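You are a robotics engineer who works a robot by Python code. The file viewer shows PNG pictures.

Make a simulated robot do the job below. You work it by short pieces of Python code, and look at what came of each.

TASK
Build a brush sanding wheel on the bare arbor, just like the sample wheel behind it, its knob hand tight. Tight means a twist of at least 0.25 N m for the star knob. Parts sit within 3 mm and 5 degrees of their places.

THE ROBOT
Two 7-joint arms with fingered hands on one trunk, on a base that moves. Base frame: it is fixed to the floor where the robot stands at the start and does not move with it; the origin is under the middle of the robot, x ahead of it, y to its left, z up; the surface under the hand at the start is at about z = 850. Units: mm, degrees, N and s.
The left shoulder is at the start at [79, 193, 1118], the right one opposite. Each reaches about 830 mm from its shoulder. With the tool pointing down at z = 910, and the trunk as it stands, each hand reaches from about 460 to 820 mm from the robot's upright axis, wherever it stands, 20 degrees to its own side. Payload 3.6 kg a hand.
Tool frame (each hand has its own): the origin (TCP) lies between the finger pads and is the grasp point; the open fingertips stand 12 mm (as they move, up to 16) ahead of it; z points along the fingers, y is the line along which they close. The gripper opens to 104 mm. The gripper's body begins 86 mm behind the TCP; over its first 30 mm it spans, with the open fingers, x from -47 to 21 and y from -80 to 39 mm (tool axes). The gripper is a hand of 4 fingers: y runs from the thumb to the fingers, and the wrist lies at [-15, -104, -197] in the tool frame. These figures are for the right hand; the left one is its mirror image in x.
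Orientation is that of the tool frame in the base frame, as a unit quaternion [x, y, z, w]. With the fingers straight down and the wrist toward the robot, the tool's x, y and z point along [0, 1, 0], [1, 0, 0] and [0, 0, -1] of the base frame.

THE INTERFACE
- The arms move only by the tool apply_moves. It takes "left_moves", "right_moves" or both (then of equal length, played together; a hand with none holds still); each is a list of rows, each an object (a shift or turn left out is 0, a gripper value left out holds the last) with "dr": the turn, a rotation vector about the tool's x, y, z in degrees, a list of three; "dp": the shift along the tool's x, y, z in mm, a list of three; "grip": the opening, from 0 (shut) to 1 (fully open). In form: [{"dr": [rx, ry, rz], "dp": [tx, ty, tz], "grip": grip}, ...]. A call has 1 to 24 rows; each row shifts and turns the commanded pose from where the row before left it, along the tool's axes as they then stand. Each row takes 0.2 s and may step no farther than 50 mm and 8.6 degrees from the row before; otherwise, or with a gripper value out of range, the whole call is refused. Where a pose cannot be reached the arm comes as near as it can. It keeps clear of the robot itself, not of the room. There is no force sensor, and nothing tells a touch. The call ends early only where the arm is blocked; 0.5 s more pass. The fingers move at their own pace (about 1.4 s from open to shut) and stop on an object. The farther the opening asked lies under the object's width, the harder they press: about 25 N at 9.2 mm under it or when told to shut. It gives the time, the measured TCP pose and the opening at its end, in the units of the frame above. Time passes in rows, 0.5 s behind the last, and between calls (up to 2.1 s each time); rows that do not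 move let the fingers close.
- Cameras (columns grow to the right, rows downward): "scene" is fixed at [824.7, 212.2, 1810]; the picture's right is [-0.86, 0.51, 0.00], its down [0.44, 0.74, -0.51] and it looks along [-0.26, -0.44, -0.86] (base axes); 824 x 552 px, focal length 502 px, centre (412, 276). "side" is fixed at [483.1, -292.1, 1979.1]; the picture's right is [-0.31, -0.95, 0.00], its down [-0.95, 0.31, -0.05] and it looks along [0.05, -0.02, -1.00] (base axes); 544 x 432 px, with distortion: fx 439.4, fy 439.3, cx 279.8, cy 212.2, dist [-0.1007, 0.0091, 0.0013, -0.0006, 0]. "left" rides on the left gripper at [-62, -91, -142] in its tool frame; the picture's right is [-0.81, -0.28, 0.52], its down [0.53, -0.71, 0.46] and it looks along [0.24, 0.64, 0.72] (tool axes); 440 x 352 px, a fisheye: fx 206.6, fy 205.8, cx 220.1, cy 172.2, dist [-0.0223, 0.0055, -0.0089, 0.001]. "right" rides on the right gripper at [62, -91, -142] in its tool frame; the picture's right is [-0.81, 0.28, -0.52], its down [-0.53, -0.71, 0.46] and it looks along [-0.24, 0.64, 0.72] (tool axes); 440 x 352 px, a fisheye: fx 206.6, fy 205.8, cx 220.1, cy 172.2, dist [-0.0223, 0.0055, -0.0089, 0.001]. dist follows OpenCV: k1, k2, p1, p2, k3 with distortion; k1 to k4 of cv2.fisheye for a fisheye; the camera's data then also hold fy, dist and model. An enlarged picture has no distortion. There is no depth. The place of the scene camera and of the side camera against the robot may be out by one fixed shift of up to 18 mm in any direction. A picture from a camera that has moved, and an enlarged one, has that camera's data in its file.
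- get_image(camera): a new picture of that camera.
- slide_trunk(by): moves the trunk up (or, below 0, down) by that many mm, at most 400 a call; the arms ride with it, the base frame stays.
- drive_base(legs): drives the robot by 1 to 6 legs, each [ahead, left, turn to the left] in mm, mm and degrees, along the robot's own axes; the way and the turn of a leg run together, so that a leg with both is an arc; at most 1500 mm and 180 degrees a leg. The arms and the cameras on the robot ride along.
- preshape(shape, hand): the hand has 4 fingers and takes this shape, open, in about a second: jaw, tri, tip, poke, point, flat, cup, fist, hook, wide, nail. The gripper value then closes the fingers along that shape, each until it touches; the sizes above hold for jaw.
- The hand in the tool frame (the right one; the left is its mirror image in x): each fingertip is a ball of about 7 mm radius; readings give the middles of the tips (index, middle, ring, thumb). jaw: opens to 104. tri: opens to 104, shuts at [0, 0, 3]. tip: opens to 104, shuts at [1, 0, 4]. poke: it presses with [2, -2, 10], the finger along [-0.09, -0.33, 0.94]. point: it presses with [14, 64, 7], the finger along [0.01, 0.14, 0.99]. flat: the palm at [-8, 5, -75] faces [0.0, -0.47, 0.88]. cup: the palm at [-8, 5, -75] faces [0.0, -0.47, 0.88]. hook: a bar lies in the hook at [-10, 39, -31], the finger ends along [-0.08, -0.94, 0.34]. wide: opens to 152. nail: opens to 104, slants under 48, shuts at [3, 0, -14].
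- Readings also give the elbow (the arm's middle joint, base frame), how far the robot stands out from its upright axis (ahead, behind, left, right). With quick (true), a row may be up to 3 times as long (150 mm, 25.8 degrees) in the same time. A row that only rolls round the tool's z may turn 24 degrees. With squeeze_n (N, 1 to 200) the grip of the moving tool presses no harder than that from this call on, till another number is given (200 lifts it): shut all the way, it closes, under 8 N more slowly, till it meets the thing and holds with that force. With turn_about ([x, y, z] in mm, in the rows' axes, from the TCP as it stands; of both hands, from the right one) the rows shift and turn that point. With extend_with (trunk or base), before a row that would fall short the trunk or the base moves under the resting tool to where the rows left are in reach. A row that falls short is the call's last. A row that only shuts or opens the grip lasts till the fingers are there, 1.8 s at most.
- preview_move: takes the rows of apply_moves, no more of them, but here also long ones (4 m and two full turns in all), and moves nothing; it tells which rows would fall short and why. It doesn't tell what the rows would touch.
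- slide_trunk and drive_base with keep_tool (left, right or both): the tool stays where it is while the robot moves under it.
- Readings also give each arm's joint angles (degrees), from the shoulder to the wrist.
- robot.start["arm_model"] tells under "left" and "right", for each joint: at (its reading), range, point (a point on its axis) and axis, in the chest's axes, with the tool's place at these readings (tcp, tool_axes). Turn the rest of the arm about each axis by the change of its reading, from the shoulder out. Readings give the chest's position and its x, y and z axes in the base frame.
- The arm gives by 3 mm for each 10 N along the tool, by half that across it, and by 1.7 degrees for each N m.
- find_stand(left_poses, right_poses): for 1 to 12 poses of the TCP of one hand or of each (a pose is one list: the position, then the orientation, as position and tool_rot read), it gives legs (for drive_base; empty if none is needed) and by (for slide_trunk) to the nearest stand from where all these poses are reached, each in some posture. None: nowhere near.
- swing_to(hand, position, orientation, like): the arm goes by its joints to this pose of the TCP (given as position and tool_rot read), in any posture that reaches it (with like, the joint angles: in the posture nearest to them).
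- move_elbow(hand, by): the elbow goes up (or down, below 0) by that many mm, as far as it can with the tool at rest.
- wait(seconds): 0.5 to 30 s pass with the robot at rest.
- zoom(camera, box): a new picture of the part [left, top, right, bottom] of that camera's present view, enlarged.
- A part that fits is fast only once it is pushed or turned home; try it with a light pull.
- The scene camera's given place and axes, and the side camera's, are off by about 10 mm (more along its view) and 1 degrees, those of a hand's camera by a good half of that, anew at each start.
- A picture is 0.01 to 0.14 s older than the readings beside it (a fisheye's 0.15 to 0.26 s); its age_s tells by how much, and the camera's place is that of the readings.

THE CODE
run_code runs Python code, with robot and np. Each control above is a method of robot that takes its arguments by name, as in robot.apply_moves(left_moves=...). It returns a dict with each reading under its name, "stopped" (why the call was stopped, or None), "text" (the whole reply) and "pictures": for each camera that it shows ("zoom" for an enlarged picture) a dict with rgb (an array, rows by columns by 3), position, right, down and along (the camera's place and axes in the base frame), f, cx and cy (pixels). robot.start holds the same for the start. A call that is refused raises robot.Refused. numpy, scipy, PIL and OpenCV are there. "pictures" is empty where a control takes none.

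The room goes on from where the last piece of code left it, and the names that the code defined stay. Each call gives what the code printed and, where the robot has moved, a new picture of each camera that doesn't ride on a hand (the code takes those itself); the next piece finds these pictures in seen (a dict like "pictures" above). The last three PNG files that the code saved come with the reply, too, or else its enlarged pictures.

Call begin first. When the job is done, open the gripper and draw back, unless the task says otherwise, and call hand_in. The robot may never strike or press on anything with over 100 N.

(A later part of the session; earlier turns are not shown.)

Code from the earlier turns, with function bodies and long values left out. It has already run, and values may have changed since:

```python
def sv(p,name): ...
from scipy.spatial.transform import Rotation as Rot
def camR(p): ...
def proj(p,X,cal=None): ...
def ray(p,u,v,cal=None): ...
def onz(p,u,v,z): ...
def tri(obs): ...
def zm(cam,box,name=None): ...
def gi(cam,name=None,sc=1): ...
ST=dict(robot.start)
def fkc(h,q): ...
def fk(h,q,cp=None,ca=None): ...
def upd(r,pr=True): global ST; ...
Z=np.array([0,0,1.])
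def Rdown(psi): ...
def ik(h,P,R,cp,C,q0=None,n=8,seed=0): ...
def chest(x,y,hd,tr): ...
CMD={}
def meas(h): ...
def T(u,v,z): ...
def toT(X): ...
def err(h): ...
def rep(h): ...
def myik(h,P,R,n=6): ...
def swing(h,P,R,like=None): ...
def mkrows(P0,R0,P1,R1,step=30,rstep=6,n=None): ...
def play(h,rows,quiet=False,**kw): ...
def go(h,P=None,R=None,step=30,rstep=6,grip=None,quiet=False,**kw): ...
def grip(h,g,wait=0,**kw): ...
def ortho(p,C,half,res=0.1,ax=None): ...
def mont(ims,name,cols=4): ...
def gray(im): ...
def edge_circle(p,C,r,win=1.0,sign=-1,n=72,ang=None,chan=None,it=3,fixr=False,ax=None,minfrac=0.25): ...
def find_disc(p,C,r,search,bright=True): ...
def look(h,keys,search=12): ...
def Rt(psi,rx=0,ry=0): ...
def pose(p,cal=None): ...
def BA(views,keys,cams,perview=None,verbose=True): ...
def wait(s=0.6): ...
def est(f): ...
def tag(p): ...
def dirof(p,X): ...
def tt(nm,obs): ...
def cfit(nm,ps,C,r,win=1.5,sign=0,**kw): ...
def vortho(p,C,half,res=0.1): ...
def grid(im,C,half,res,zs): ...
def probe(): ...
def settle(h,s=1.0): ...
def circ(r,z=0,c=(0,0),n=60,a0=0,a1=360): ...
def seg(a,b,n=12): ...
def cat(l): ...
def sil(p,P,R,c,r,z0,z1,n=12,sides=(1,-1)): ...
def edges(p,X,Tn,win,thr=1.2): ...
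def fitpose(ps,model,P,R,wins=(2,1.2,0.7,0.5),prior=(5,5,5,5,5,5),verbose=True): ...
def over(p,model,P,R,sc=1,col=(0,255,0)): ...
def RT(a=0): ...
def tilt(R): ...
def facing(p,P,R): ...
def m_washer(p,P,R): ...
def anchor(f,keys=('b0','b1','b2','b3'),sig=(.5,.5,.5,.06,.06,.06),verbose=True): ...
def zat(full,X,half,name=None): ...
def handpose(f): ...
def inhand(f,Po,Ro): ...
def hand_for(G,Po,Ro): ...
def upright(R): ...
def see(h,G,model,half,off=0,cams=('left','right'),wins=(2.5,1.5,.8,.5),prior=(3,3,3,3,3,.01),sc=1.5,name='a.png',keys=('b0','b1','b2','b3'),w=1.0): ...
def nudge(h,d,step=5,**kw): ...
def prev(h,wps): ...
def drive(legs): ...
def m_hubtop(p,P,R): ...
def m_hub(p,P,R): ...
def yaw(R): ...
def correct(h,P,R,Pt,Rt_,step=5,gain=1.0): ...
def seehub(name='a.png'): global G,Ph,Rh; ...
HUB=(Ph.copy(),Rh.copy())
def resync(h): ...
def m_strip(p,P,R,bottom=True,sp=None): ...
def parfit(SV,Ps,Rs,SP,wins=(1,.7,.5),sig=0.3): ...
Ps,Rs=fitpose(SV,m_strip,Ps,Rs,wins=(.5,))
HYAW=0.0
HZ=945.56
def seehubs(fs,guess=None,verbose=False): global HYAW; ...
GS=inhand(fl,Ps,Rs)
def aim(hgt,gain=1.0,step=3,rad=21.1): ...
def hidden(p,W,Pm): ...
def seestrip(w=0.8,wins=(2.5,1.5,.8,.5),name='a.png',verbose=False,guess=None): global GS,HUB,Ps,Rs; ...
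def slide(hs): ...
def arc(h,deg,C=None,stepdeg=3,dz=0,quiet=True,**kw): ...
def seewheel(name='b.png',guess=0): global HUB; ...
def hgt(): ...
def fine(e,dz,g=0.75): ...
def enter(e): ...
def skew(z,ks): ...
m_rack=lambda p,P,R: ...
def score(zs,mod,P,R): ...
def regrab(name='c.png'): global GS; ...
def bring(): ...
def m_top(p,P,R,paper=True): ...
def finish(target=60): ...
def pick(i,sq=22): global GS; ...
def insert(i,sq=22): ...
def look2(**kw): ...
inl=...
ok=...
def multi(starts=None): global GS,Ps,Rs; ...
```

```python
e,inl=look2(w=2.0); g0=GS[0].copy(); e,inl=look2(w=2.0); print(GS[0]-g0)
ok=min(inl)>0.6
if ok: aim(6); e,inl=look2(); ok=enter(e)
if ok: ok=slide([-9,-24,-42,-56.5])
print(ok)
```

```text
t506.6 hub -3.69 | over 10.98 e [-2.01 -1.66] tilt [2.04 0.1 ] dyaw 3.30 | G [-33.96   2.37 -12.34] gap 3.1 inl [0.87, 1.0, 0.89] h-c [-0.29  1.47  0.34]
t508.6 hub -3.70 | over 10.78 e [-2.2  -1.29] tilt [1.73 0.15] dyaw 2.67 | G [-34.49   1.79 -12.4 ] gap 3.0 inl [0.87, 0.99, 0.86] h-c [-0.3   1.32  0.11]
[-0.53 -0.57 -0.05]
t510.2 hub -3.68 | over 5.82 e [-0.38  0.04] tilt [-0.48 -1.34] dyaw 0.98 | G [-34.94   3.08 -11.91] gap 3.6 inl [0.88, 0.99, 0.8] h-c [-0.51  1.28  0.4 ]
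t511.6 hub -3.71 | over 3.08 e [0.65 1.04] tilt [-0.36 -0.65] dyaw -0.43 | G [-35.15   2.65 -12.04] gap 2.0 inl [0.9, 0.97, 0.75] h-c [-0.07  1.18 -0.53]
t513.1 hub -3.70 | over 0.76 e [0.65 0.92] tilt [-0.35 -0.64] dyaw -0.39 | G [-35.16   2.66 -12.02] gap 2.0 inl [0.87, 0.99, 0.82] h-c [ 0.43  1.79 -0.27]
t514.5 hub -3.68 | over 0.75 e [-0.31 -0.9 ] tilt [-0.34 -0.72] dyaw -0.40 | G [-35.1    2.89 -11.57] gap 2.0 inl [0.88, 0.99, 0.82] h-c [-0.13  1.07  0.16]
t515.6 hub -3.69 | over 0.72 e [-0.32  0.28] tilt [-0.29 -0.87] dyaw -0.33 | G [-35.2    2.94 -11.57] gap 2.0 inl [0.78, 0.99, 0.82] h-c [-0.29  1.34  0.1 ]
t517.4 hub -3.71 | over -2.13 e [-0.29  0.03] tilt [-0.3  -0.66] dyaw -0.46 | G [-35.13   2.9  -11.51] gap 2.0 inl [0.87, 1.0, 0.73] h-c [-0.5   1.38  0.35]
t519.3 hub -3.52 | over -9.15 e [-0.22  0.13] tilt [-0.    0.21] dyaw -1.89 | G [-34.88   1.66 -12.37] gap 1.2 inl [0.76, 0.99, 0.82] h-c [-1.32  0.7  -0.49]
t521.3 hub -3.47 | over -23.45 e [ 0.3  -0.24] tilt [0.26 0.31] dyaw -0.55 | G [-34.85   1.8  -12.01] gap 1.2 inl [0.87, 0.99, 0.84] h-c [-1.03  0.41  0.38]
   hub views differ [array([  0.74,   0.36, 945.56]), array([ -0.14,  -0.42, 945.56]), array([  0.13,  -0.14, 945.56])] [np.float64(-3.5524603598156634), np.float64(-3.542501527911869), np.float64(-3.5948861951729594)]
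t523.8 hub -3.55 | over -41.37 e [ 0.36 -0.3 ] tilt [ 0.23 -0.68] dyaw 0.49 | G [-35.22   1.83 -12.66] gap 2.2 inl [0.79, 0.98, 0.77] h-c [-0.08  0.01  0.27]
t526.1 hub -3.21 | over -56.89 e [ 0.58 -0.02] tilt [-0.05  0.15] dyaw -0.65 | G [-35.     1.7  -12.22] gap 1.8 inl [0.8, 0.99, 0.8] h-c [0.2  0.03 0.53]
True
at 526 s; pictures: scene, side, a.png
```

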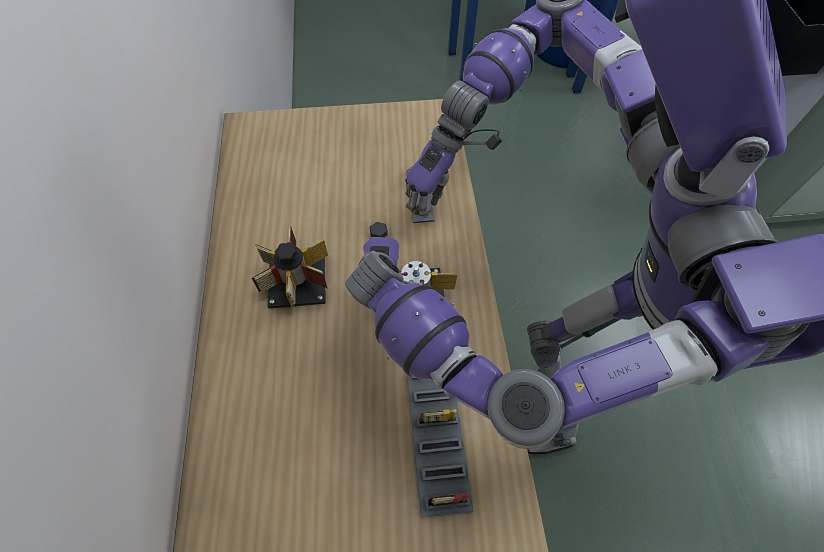

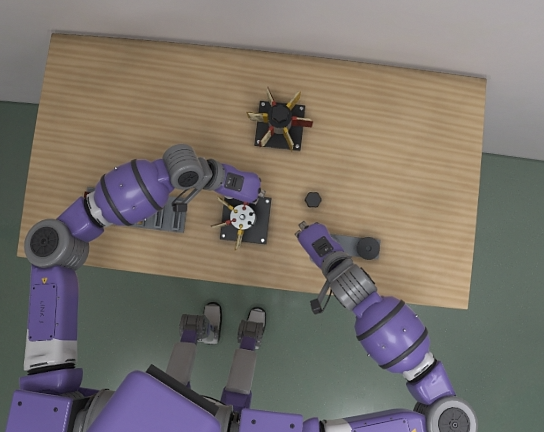

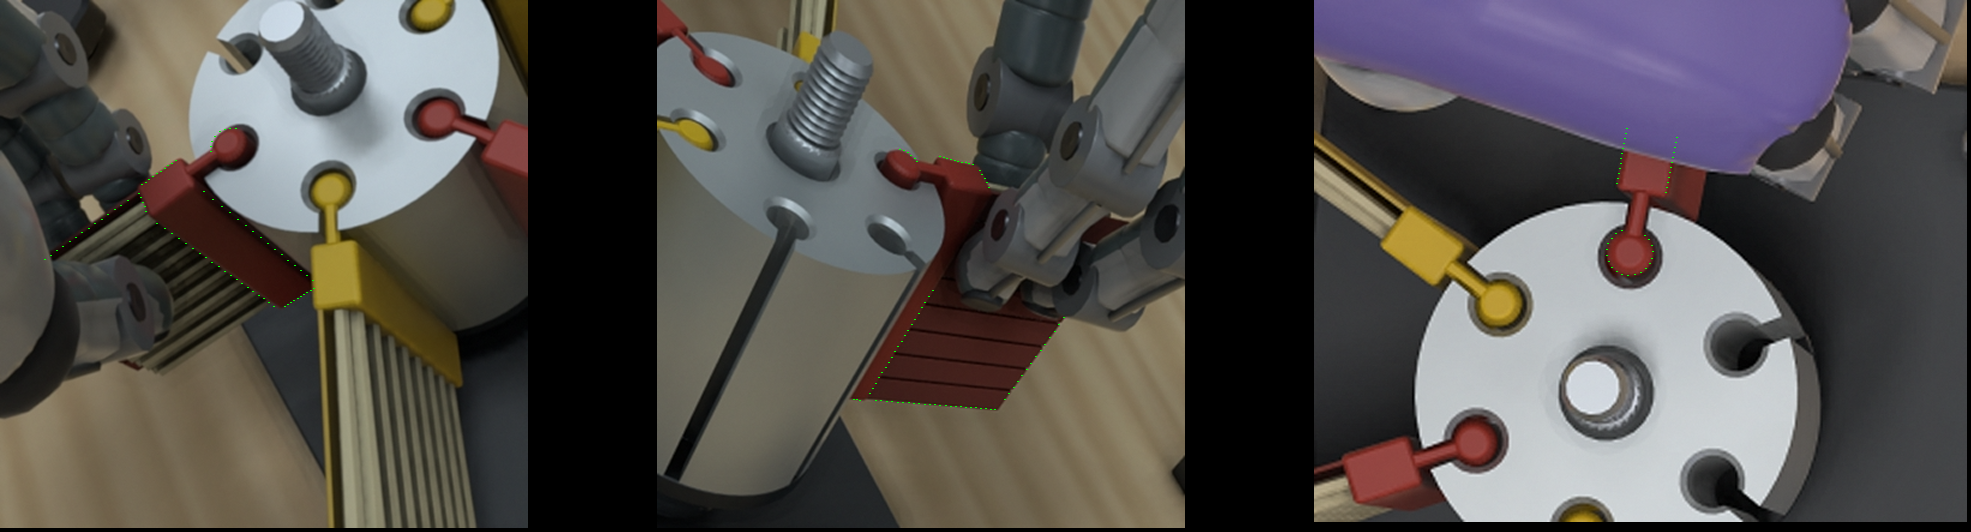

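```python
fs=finish(); z=zat(fs[2],T(0,0,HZ),48); print(skew(z,[1,2,3,4]))
def pick(i,sq=200,g=0.035):
    global GS
    v0=174.95+46*i
    go('left',CMD['left'][0]*[1,1,0]+1020*Z,grip=0.22,quiet=True); go('left',T(-3,v0,1010),Rt(-90),quiet=True); go('left',T(-3,v0,935),step=15,quiet=True)
    wait(0.9); f=tag(gi('left')); z=zat(f,T(-20,v0,900),42)
    P1,R1=fitpose([z],m_rack,T(-40.1,v0,915.6),RT(0),wins=(2,1.2,.6),prior=(2,2,.3,.01,.01,.01)); hp=handpose(f)[0]
    d=toT(P1+R1@[38,0.2,-11])-toT(hp); print('strip',toT(P1),'move',d)
    im=over(z,m_rack,P1,R1,1)
    if np.abs(d[:2]).max()>4: mont([im],'a.png'); raise RuntimeError('strip not where expected')
    nudge('left',[d[0],d[1],-5]); nudge('left',[0,0,d[2]+5],step=6)
    grip('left',g,5,squeeze_n=sq)
    nudge('left',[0,0,5],step=2.5)
    return regrab()>0.6
print(pick(2))
for k in range(3): wait(1.5); regrab(); print(ST['left_finger_gap'],ST['left_fingertips'])
```

```text
t533.2 hub 55.44 | over -57.17 e [ 0.04 -0.49] tilt [-0.59  0.51] dyaw 7.39 | G [-37.36   2.51 -11.24] gap 1.5 inl [0.71, 0.51, 0.73] h-c [2.7  0.36 1.37]
skew -1.5
t534.5 hub 57.19 | over -58.80 e [ 0.61 -1.4 ] tilt [-1.72  1.13] dyaw 10.66 | G [-37.05   3.4  -11.39] gap 1.5 inl [0.59, 0.58, 0.75] h-c [2.39 1.1  1.66]
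skew 4.0
t536.3 hub 57.54 | over -60.06 e [ 0.51 -0.98] tilt [0.05 0.91] dyaw 7.14 | G [-37.03   3.81 -11.21] gap 1.5 inl [0.64, 0.6, 0.62] h-c [1.5  1.22 1.15]
left gap 23.4 tips [[-8.7, 18.2, 2.9], [9.1, 19.1, 3.6], [24.4, -7.5, -56.1], [-0.5, -18.6, 2.9]]
hub [ -0.18   0.2  945.56] yaw -2.61
[2.0, 1.6, -1.6, -0.9]
   fit [('left', 95, 97, 0.06)] shift [ 0.8   0.43  0.64  0.   -0.   -0.  ]
strip [-39.3  267.38 916.24] move [ -1.31  -1.38 -31.34]
left gap 4.8 tips [[-8.6, 8.0, 4.5], [9.0, 8.6, 4.8], [24.7, -5.2, -63.1], [0.2, -10.6, 3.2]]
in hand [-38.65  -0.47 -13.68] [-3.41  2.42] 4.4 score 0.8
True
in hand [-38.88  -2.18 -11.11] [-2.84  1.97] 0.2 score 0.97
3.7 [[-9.2, 8.0, 3.8], [9.1, 7.6, 3.7], [24.9, -5.9, -60.8], [-0.2, -10.8, 2.7]]
in hand [-39.14  -3.49 -10.79] [-2.96  3.35] 0.1 score 0.94
2.7 [[-9.2, 8.0, 3.8], [9.1, 7.6, 3.7], [25.3, -6.8, -57.1], [-0.6, -11.8, 3.3]]
in hand [-39.1   -3.   -10.55] [-3.02  3.01] 0.2 score 0.93
2.8 [[-9.2, 8.0, 3.8], [9.1, 7.6, 3.7], [25.3, -6.8, -57.1], [-0.6, -11.8, 3.3]]
at 558 s; pictures: scene, side, a.png, b.png, c.png
```

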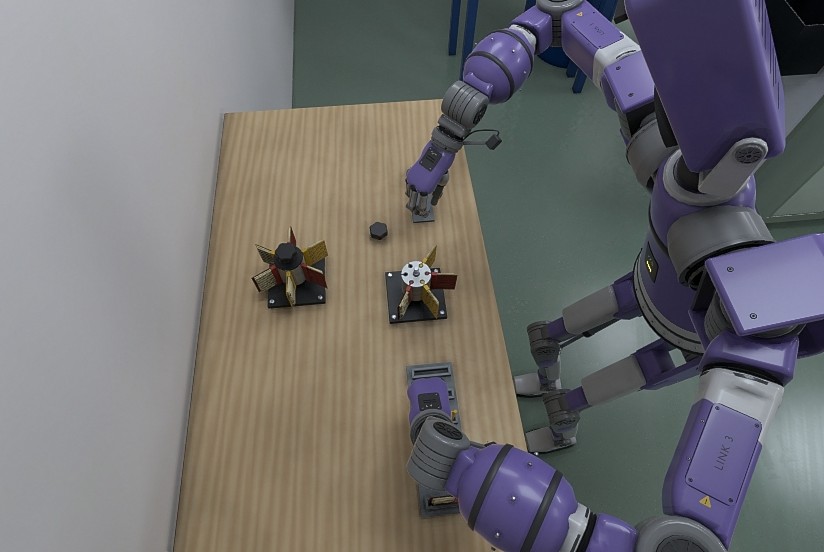

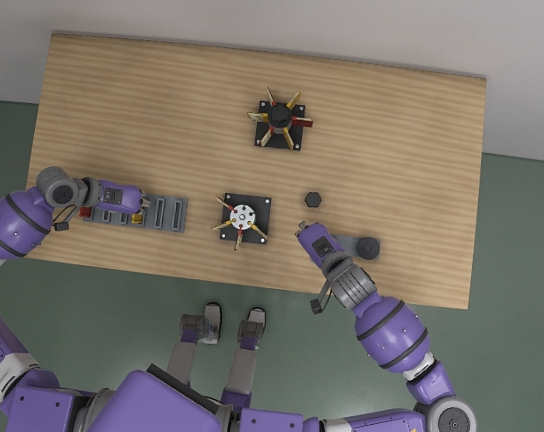

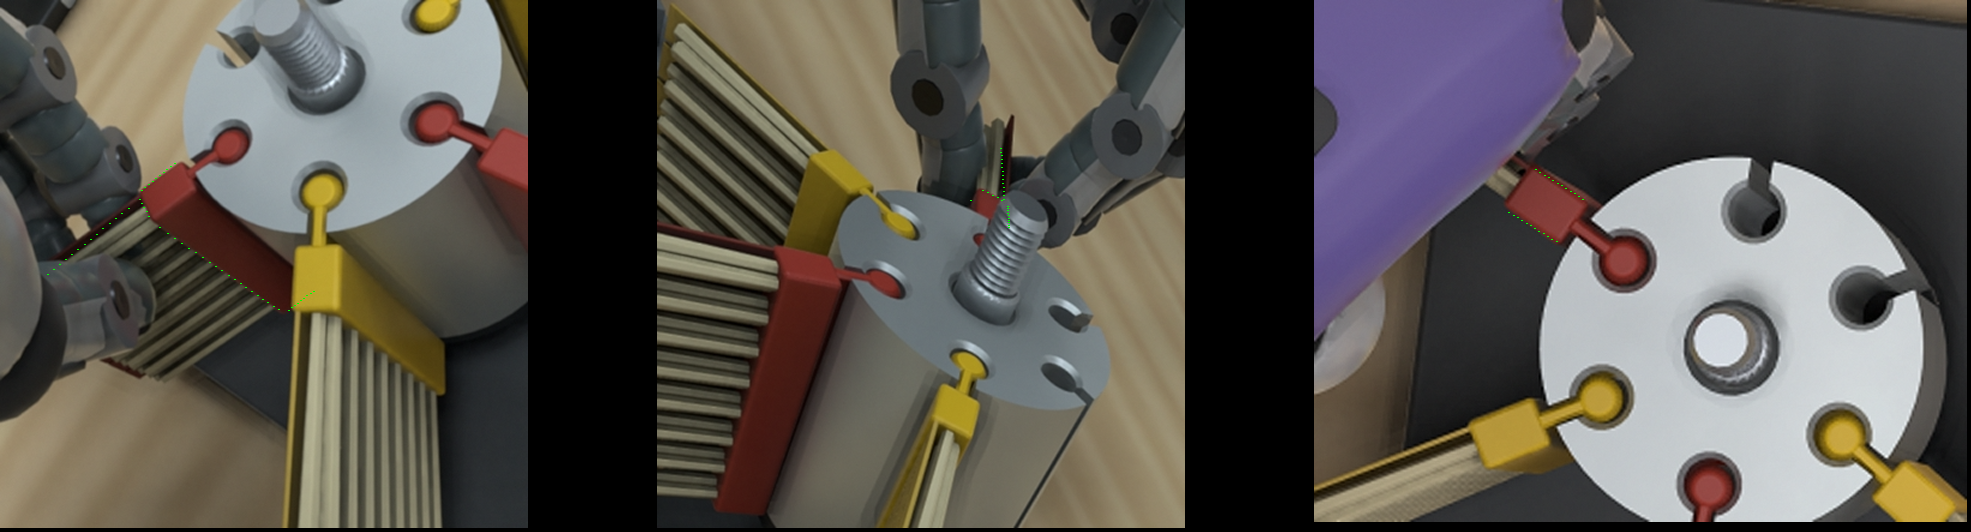

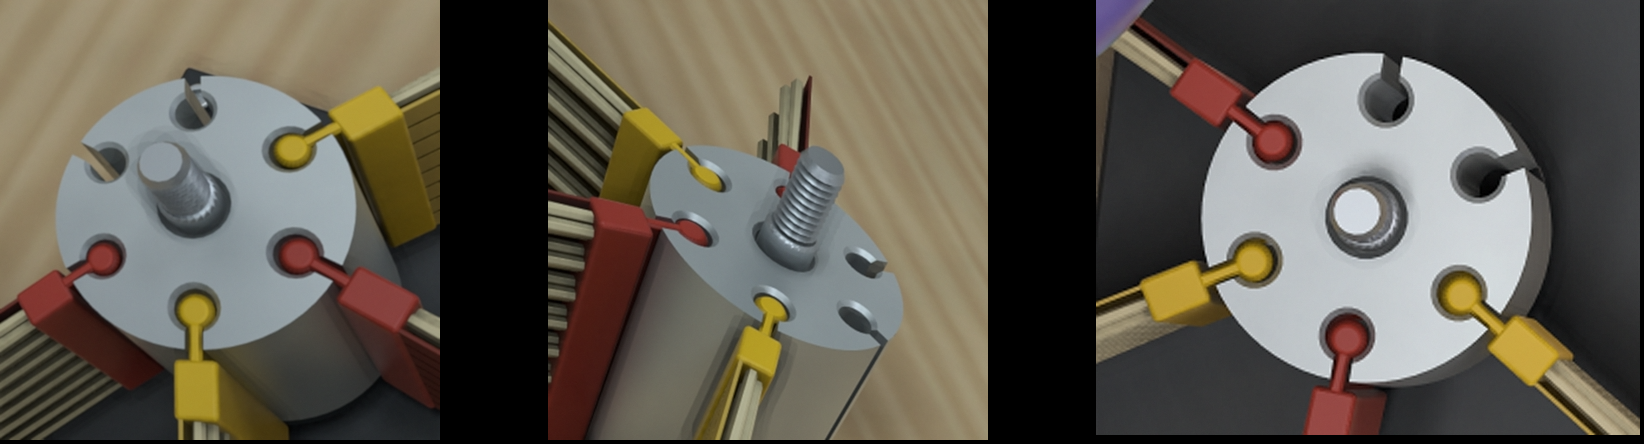

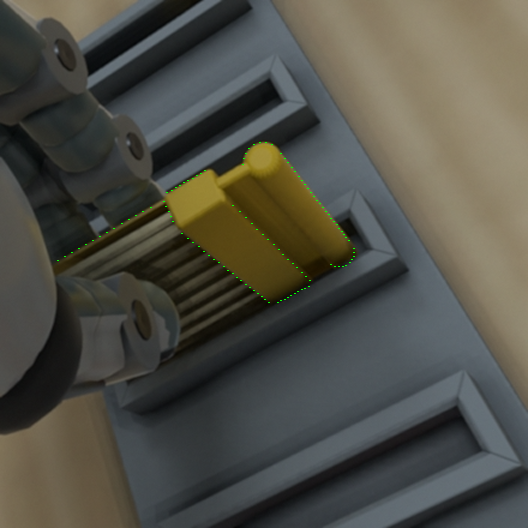

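```python
nudge('left',[0,0,20],step=4); ok=regrab()>0.7
if ok and GS[0][2]<-8:
    e,inl=bring(); 
    if min(inl)<0.65: e,inl=look2()
    ok=min(inl)>0.6
    if ok: aim(6); e,inl=look2(); ok=enter(e)
    if ok: ok=slide([-9,-24,-42,-56.5])
print(ok)
```

```text
in hand [-39.23  -1.81  -8.8 ] [-4.19 -1.45] 1.2 score 0.95
in hand [-38.87  -0.16  -8.09] [-0.57 -1.92] 1.3 score 0.78
t568.7 hub -2.63 | over 12.37 e [1.27 0.14] tilt [0.01 0.54] dyaw -4.32 | G [-38.8   -0.64  -6.62] gap 2.8 inl [0.94, 0.99, 0.86] h-c [1.1  0.11 0.82]
   hub views differ [array([ -0.62,   1.31, 945.56]), array([ -0.35,  -0.02, 945.56]), array([ -0.1 ,   0.25, 945.56])] [np.float64(-2.589172415598233), np.float64(-2.6487163190415224), np.float64(-2.6701747126614883)]
t570.6 hub -2.65 | over 6.41 e [-0.21 -0.91] tilt [-0.13  0.48] dyaw -0.24 | G [-38.88  -1.05  -7.29] gap 2.8 inl [0.89, 0.99, 0.98] h-c [ 0.48 -0.43  0.71]
t572.3 hub -2.61 | over 2.15 e [-0.07  0.41] tilt [-0.13  0.53] dyaw -0.35 | G [-38.81  -0.96  -7.19] gap 2.8 inl [0.79, 0.97, 0.98] h-c [0.43 0.13 0.76]
t573.7 hub -2.62 | over 1.08 e [0.56 0.46] tilt [-0.06  0.59] dyaw -0.35 | G [-38.71  -0.69  -6.46] gap 2.8 inl [0.95, 0.96, 0.86] h-c [0.93 0.87 2.07]
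t574.7 hub -2.64 | over 1.10 e [0.55 0.45] tilt [-0.07  0.57] dyaw -0.32 | G [-38.73  -0.66  -6.48] gap 2.8 inl [0.9, 0.97, 0.93] h-c [1.36 1.25 2.07]
t575.9 hub -2.63 | over 1.04 e [-0.54 -0.46] tilt [-0.11  0.52] dyaw -0.25 | G [-38.79  -0.82  -6.84] gap 2.8 inl [0.96, 0.94, 0.98] h-c [0.69 0.13 1.65]
t577.2 hub -2.61 | over 0.96 e [ 0.41 -0.65] tilt [-0.11  0.59] dyaw -0.37 | G [-38.76  -0.86  -6.89] gap 2.8 inl [0.93, 0.95, 0.98] h-c [ 1.01 -0.26  1.55]
t578.4 hub -2.63 | over 0.94 e [0.5 0.4] tilt [-0.07  0.63] dyaw -0.33 | G [-38.8   -0.91  -6.85] gap 2.8 inl [0.91, 0.96, 0.91] h-c [1.77 0.34 1.54]
t579.9 hub -2.60 | over -1.95 e [-0.66  0.04] tilt [0.51 0.99] dyaw -0.23 | G [-38.5   -1.14  -8.04] gap 3.3 inl [0.93, 1.0, 0.98] h-c [0.62 0.22 0.76]
t581.9 hub -2.58 | over -7.10 e [-0.02 -1.86] tilt [0.86 2.64] dyaw 0.92 | G [-37.47  -1.73  -9.35] gap 2.4 inl [0.41, 0.39, 0.57] h-c [0.03 0.53 1.24]
check!
False
at 582 s; pictures: scene, side, c.png, a.png
```

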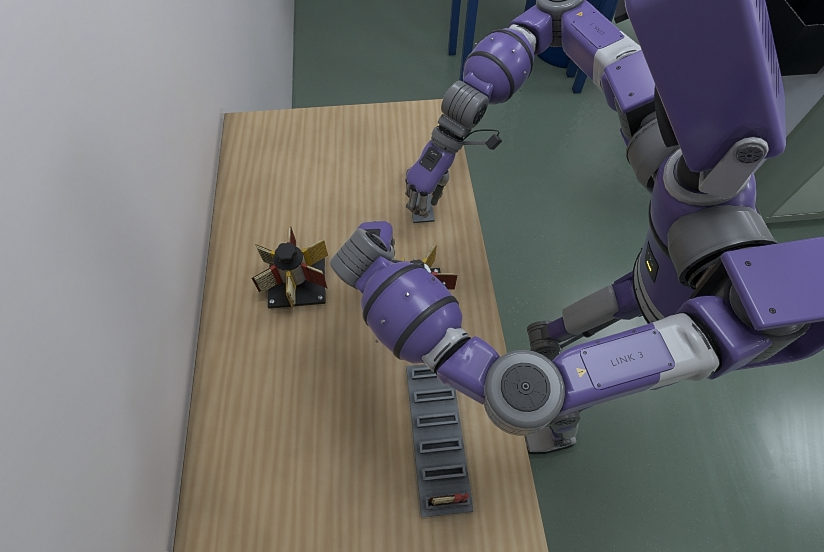

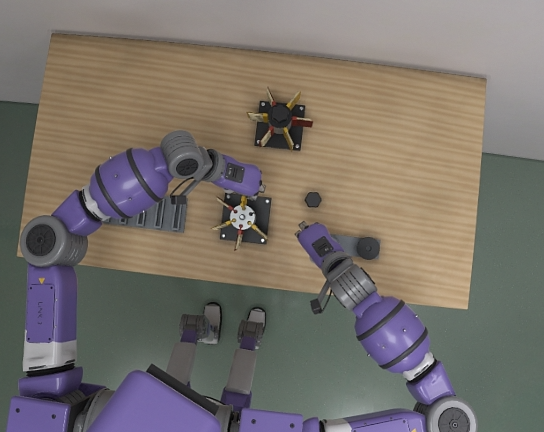

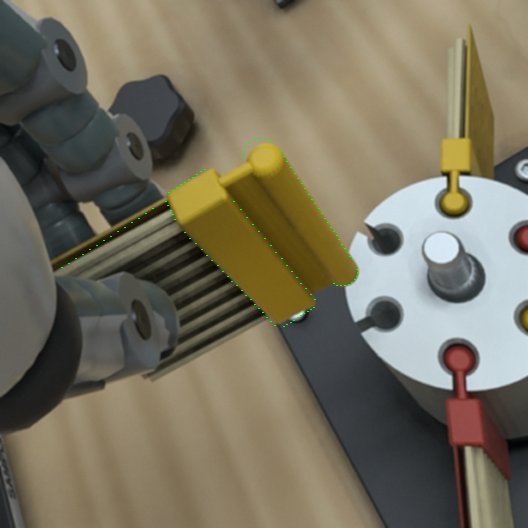

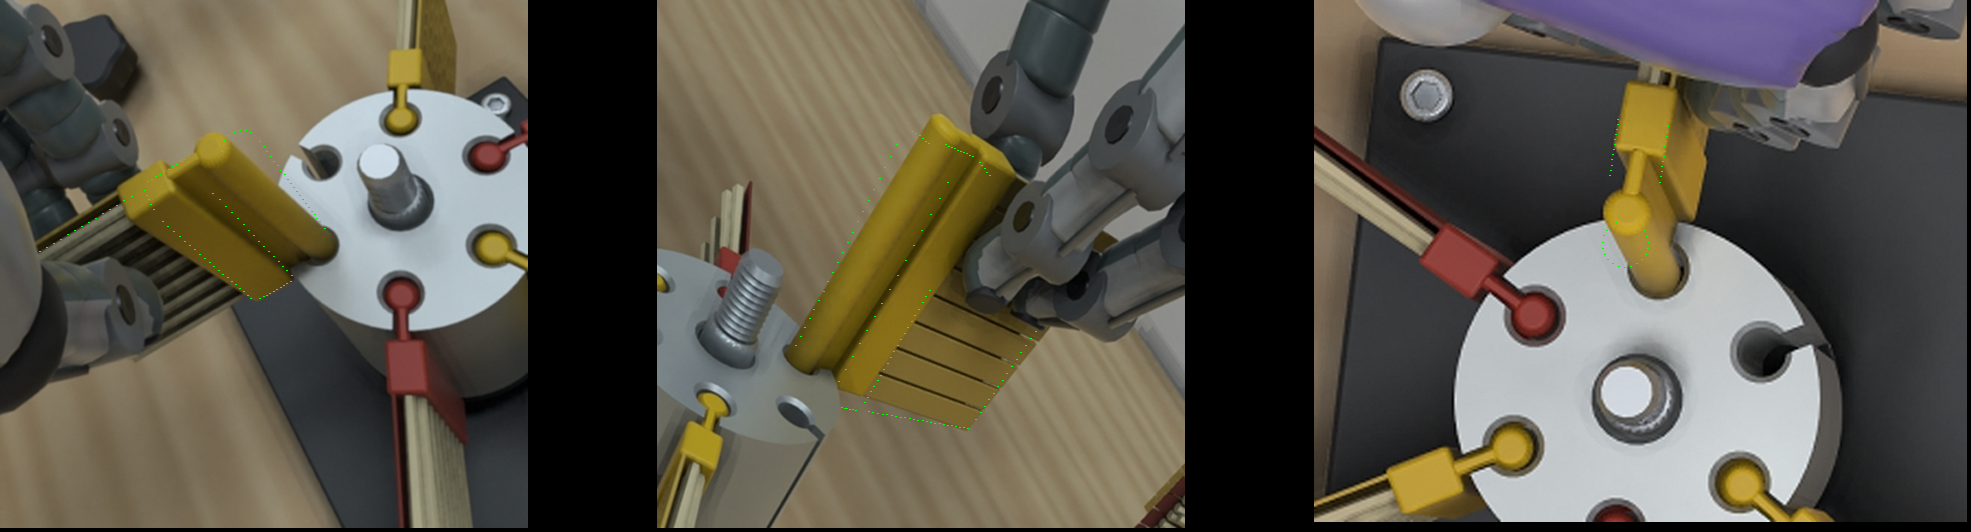

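```python
grip('left',0.0,3,squeeze_n=10); print(ST['left_fingertips'])
nudge('left',[0,0,14],step=3); wait(1.0)
def multi(n=40):
    global GS,Ps,Rs
    fs=[anchor(tag(gi('left')),('b1','b2','b3'),verbose=False),anchor(tag(gi('right')),('b0','b1','b2'),verbose=False),gi('side')]
    Ph_,Rh_=handpose(fs[0]); P0=Ph_+Rh_@GS[0]; R0=Rh_@GS[1]
    zs=[zat(fs[0],P0+R0@[13,0,-30],52),zat(fs[1],P0+R0@[23,0,-30],52),zat(fs[2],P0+R0@[0,0,-20],40)]
    best=None; rs=np.random.RandomState(1)
    for k in range(n):
        D=Rot.from_rotvec(np.radians(rs.uniform(-1,1,3)*[4,8,5])).as_matrix(); c=Ph_+Rh_@[0,0,4]
        Dw=R0@D@R0.T; Pk=c+Dw@(P0-c)+rs.uniform(-1.5,1.5,3); Rk=Dw@R0
        P,R=fitpose(zs,m_strip,Pk,Rk,wins=(4,3,2,1,.5),prior=(5,5,5,5,5,5),verbose=False); s=score(zs,m_strip,P,R)
        if best is None or s>best[0]: best=(s,P,R)
        if s>0.85: break
    s,Ps,Rs=best; GS=inhand(fs[0],Ps,Rs); print('score',round(s,2),'tries',k+1,GS[0],tilt(Rs),yaw(Rs),'over',hgt())
    mont([over(z,m_strip,Ps,Rs,1.2) for z in zs],'a.png',3); return s
multi()
```

```text
left gap 3.3 tips [[-9.4, 7.2, 4.0], [7.9, 8.3, 3.9], [25.7, -5.8, -64.7], [-0.7, -9.2, 2.2]]
[[-9.4, 7.2, 4.0], [7.9, 8.3, 3.9], [25.7, -5.8, -64.7], [-0.7, -9.2, 2.2]]
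score 0.87 tries 1 [-33.39   0.26 -14.86] [ 6.32 -1.03] -3.822376212590478 over 12.026214572290314
at 586 s; pictures: scene, side, a.png
```

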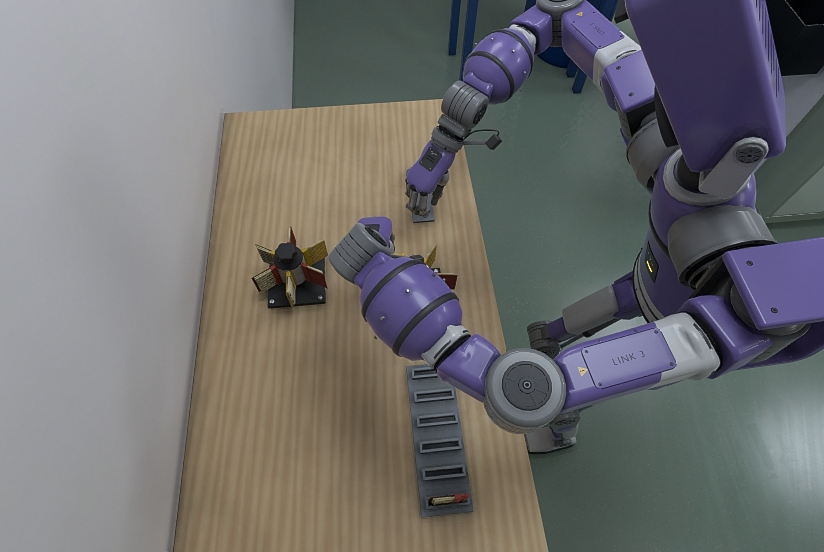

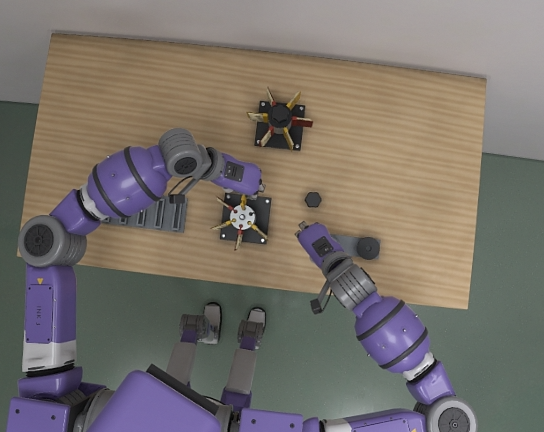

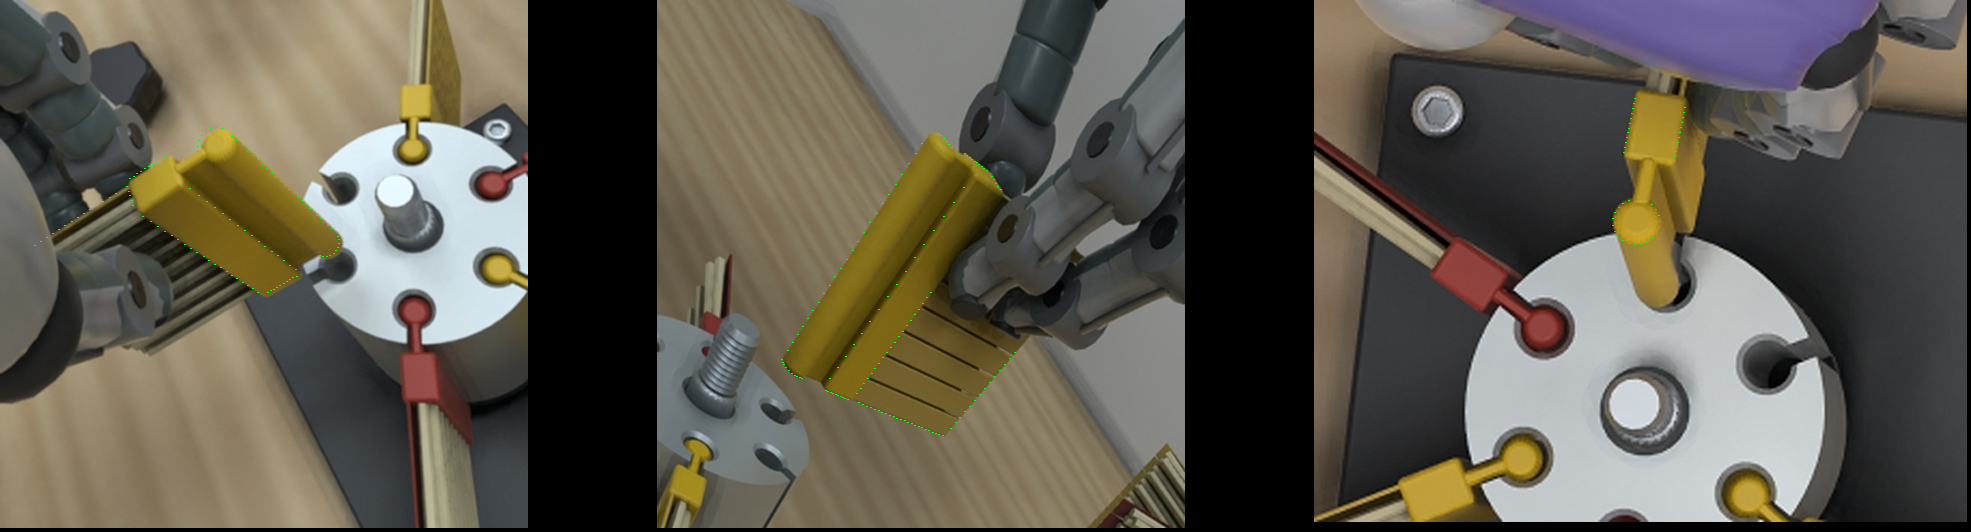

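```python
def fine(e,dz,g=0.7):
    d=HUB[1]@np.array([-(e[0]-0.15)*g,-e[1]*g,dz]); go('left',CMD['left'][0]+d,step=1.5,quiet=True)
def enter(e):
    for k in range(12):
        h=hgt(); ok=abs(e[0]-0.15)<0.5 and abs(e[1])<0.45
        if np.abs(tilt(Rs)).max()>1.3 or abs(yaw(Rs)-HYAW)>1.6:
            aim(max(2.5,h-2))
        elif h>3.2: fine(e,2.0-h)
        elif ok and h<2.2:
            good=True
            for tgt in(-2.3,-4.8):
                g0=GS[0].copy(); fine(e,tgt-hgt(),0.5); e,inl=look2()
                if hgt()>tgt+1.1 or min(inl)<0.5: good=False; break
            if good: return True
            print('did not enter'); nudge('left',[0,0,3.5-hgt()+1])
        elif h>1.2: fine(e,0.5-h)
        else: fine(e,1.6,0.6)
        e,inl=look2()
        if min(inl)<0.5: print('bad fit'); return False
    return False
e,inl=look2(); aim(8); e,inl=look2(); ok=min(inl)>0.6
if ok: aim(4); e,inl=look2(); ok=enter(e)
if ok: ok=slide([-12,-26,-42,-56.5])
print(ok)
```

```text
t586.3 hub -2.61 | over 11.94 e [-1.48  0.22] tilt [ 6.37 -1.32] dyaw -1.01 | G [-33.73  -0.16 -14.81] gap 2.3 inl [0.92, 0.99, 0.95] h-c [0.42 0.34 1.11]
t588.1 hub -2.62 | over 8.77 e [-0.17 -0.34] tilt [0.1  0.12] dyaw 0.10 | G [-33.71  -0.24 -14.79] gap 2.3 inl [0.94, 0.97, 0.73] h-c [0.13 0.   1.91]
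t589.7 hub -2.61 | over 3.07 e [-0.05  1.47] tilt [ 0.2  -0.55] dyaw -0.53 | G [-33.48  -0.22 -14.52] gap 2.6 inl [0.91, 0.99, 0.7] h-c [0.04 0.89 1.16]
t591.2 hub -2.62 | over 0.69 e [ 0.86 -0.7 ] tilt [ 0.17 -0.53] dyaw -0.52 | G [-33.48  -0.21 -14.53] gap 2.6 inl [0.93, 0.91, 0.73] h-c [ 0.69 -0.19  1.34]
t592.5 hub -2.64 | over 1.70 e [0.96 0.52] tilt [ 0.17 -0.68] dyaw -0.53 | G [-33.39   0.06 -14.08] gap 2.6 inl [0.91, 0.97, 0.68] h-c [1.13 0.62 1.23]
t593.8 hub -2.62 | over 0.58 e [0.05 0.44] tilt [ 0.22 -0.58] dyaw -0.65 | G [-33.35   0.21 -13.78] gap 2.6 inl [0.89, 0.99, 0.61] h-c [0.93 1.16 1.54]
t594.6 hub -2.64 | over 0.45 e [ 0.52 -0.92] tilt [-0.31  0.84] dyaw 0.47 | G [-33.48  -0.03 -13.74] gap 3.2 inl [0.86, 0.97, 0.7] h-c [0.9  1.03 1.47]
t596.1 hub -2.63 | over 2.23 e [ 0.67 -1.12] tilt [-0.42  1.  ] dyaw 0.40 | G [-33.41  -0.05 -13.77] gap 3.2 inl [0.87, 0.98, 0.68] h-c [0.99 0.47 1.67]
t597.7 hub -2.62 | over 0.83 e [ 0.58 -0.16] tilt [-0.39  1.01] dyaw 0.51 | G [-33.55  -0.4  -14.53] gap 3.2 inl [0.91, 0.94, 0.73] h-c [1.4  0.29 1.26]
t599.5 hub -2.61 | over -1.21 e [-1.05  0.36] tilt [0.91 0.81] dyaw -0.04 | G [-32.96  -0.7  -15.33] gap 2.0 inl [0.88, 0.99, 0.7] h-c [0.65 0.39 1.51]
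t601.1 hub -2.56 | over -1.90 e [-0.91  0.29] tilt [3.38 1.54] dyaw -0.79 | G [-31.79  -1.12 -16.28] gap 2.7 inl [0.86, 1.0, 0.43] h-c [1.47 0.82 3.4 ]
t601.9 hub -2.59 | over -1.88 e [-0.88  0.34] tilt [3.27 0.37] dyaw 0.47 | G [-31.48   0.22 -16.14] gap 2.7 inl [0.85, 1.0, 0.55] h-c [1.03 0.99 3.47]
t602.7 hub -2.60 | over -1.76 e [-0.9   0.28] tilt [3.24 0.42] dyaw 0.35 | G [-31.55   0.11 -16.22] gap 2.7 inl [0.86, 0.99, 0.5] h-c [1.04 0.92 3.52]
did not enter
t604.3 hub -2.70 | over 0.68 e [ 1.26 -0.9 ] tilt [-0.64  1.11] dyaw 2.06 | G [-33.1    0.61 -14.21] gap 2.4 inl [0.93, 0.96, 0.68] h-c [0.74 0.66 1.76]
t605.8 hub -2.71 | over 3.13 e [0.11 0.4 ] tilt [-0.08 -0.56] dyaw -0.38 | G [-33.05   0.59 -14.27] gap 3.0 inl [0.89, 0.96, 0.7] h-c [0.92 0.35 2.5 ]
t607.4 hub -2.69 | over -0.77 e [0.19 0.52] tilt [0.07 0.23] dyaw -1.27 | G [-32.86  -0.43 -14.73] gap 2.4 inl [0.93, 1.0, 0.73] h-c [1.   0.61 0.78]
t608.8 hub -2.65 | over 1.33 e [ 0.2  -0.26] tilt [0.18 0.01] dyaw -1.66 | G [-32.61   0.3  -12.81] gap 2.4 inl [0.82, 0.97, 0.57] h-c [0.96 0.69 3.19]
t609.6 hub -2.67 | over 1.37 e [ 0.15 -0.15] tilt [ 0.21 -0.14] dyaw -1.52 | G [-32.63   0.36 -12.89] gap 2.4 inl [0.84, 0.95, 0.68] h-c [0.97 0.68 3.15]
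t611.2 hub -2.61 | over -2.41 e [0.15 0.24] tilt [0.09 0.05] dyaw -1.52 | G [-32.9   -0.43 -14.59] gap 2.4 inl [0.91, 0.98, 0.7] h-c [1.03 0.28 1.35]
t612.6 hub -2.61 | over -4.83 e [0.19 0.09] tilt [0.07 0.15] dyaw -1.57 | G [-32.82  -0.35 -14.36] gap 2.4 inl [0.92, 0.98, 0.7] h-c [0.95 0.56 1.55]
t614.4 hub -2.68 | over -12.75 e [-0.49  0.02] tilt [-0.46 -0.76] dyaw -0.17 | G [-33.07   0.08 -14.12] gap 2.1 inl [0.87, 1.0, 0.73] h-c [0.24 0.25 1.07]
t616.6 hub -2.27 | over -25.48 e [0.07 0.29] tilt [0.21 0.02] dyaw -0.75 | G [-32.96   0.38 -13.57] gap 2.1 inl [0.88, 1.0, 0.75] h-c [0.67 1.11 1.95]
t618.9 hub -2.25 | over -41.29 e [ 0.47 -0.05] tilt [ 0.26 -0.17] dyaw -0.31 | G [-32.91   0.48 -13.44] gap 2.1 inl [0.86, 0.99, 0.73] h-c [0.84 0.92 2.68]
t621.2 hub -2.27 | over -56.68 e [-0.21 -0.06] tilt [-0.04 -0.16] dyaw -0.03 | G [-33.08  -0.11 -14.42] gap 2.1 inl [0.87, 0.97, 0.75] h-c [0.74 0.29 1.59]
True
at 621 s; pictures: scene, side, a.png
```

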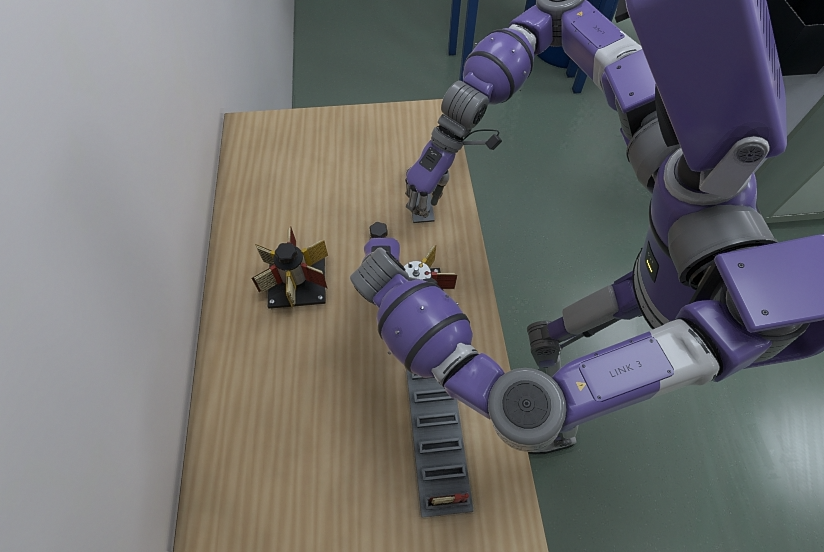

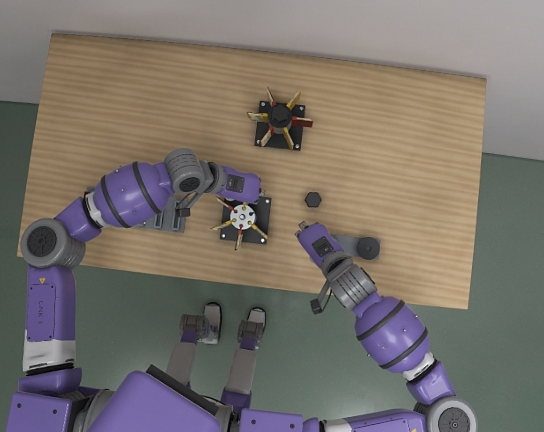

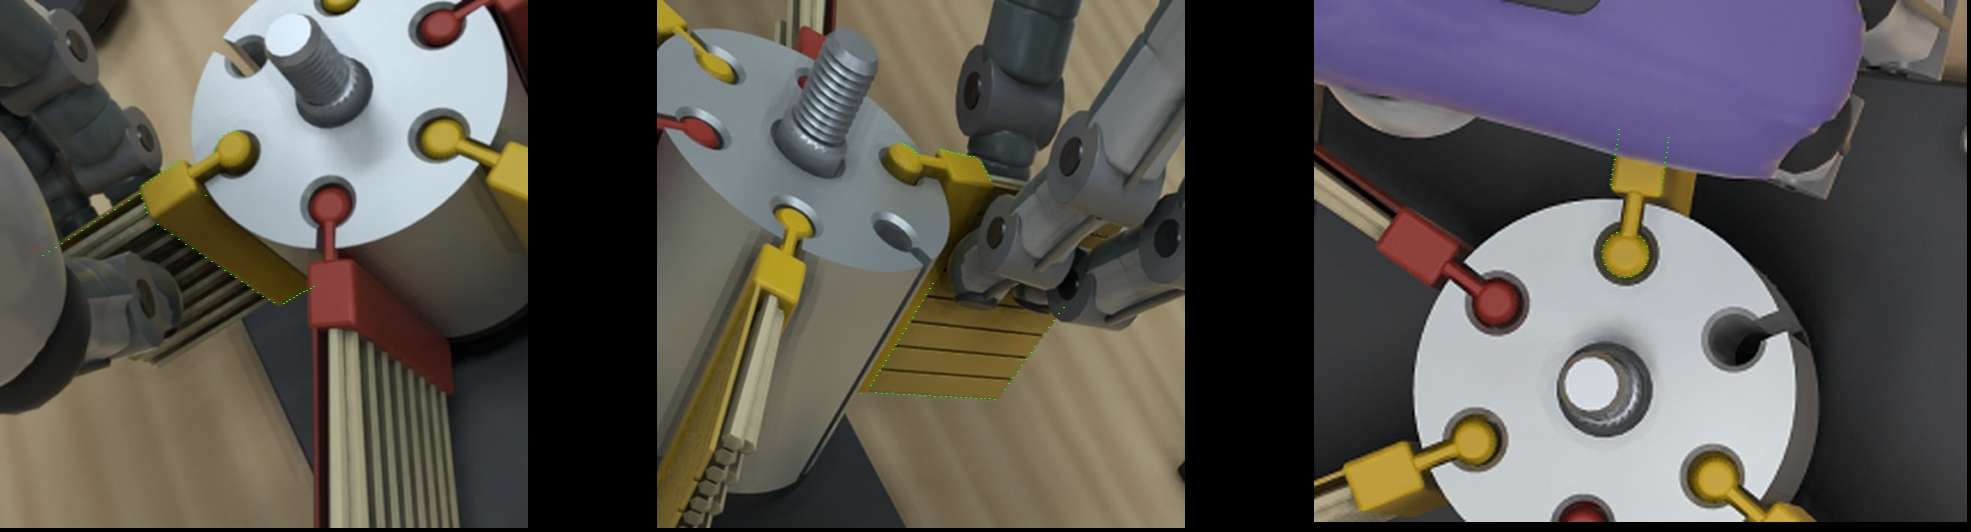

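```python
fs=finish(61); z=zat(fs[2],T(0,0,HZ),48); print(skew(z,[1,2,3,4,5]))
ok=pick(5,sq=11,g=0.0); nudge('left',[0,0,20],step=4); ok=regrab()>0.65
if ok and GS[0][2]<-8:
    e,inl=bring(); 
    if min(inl)<0.65: e,inl=look2()
print(ok)
```

```text
t628.5 hub 57.14 | over -58.18 e [-0.03 -0.22] tilt [-0.37 -0.12] dyaw 6.29 | G [-34.75   0.4  -13.09] gap 0.2 inl [0.82, 0.78, 0.54] h-c [2.11 1.6  1.81]
skew 7.0
t630.4 hub 57.11 | over -58.96 e [-0.14 -0.14] tilt [ 0.43 -0.26] dyaw 1.25 | G [-34.9    0.47 -13.15] gap 0.1 inl [0.73, 0.73, 0.54] h-c [1.97 1.58 2.12]
skew 1.9
left gap 22.5 tips [[-8.4, 18.2, 4.2], [9.2, 19.7, 4.6], [25.2, -6.9, -56.0], [0.5, -19.6, 2.7]]
hub [ -0.3    0.18 945.56] yaw -2.92
[1.3, -1.4, -3.2, 1.5, -3.1]
   fit [('left', 80, 97, 0.07)] shift [ 0.41  0.35  0.37  0.   -0.    0.  ]
strip [-39.69 405.3  915.97] move [ -0.67  -2.49 -34.15]
left gap 2.1 tips [[-7.2, 8.1, 4.3], [9.1, 6.1, 4.1], [24.7, -7.1, -62.0], [0.3, -8.7, 3.6]]
in hand [-39.1   -0.03 -13.2 ] [ 1.22 -2.6 ] -1.6 score 0.79
in hand [-39.1    0.77 -10.32] [-0.68 -0.52] 4.7 score 0.88
in hand [-38.88  -1.2  -11.35] [-0.46  1.63] -3.4 score 0.83
t658.5 hub -2.94 | over 14.60 e [2.44 0.03] tilt [ 0.12 -0.56] dyaw -0.80 | G [-38.39   0.49  -8.38] gap 1.4 inl [0.77, 0.99, 1.0] h-c [2.25 0.71 4.57]
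True
at 658 s; pictures: scene, side, b.png, c.png, a.png
```

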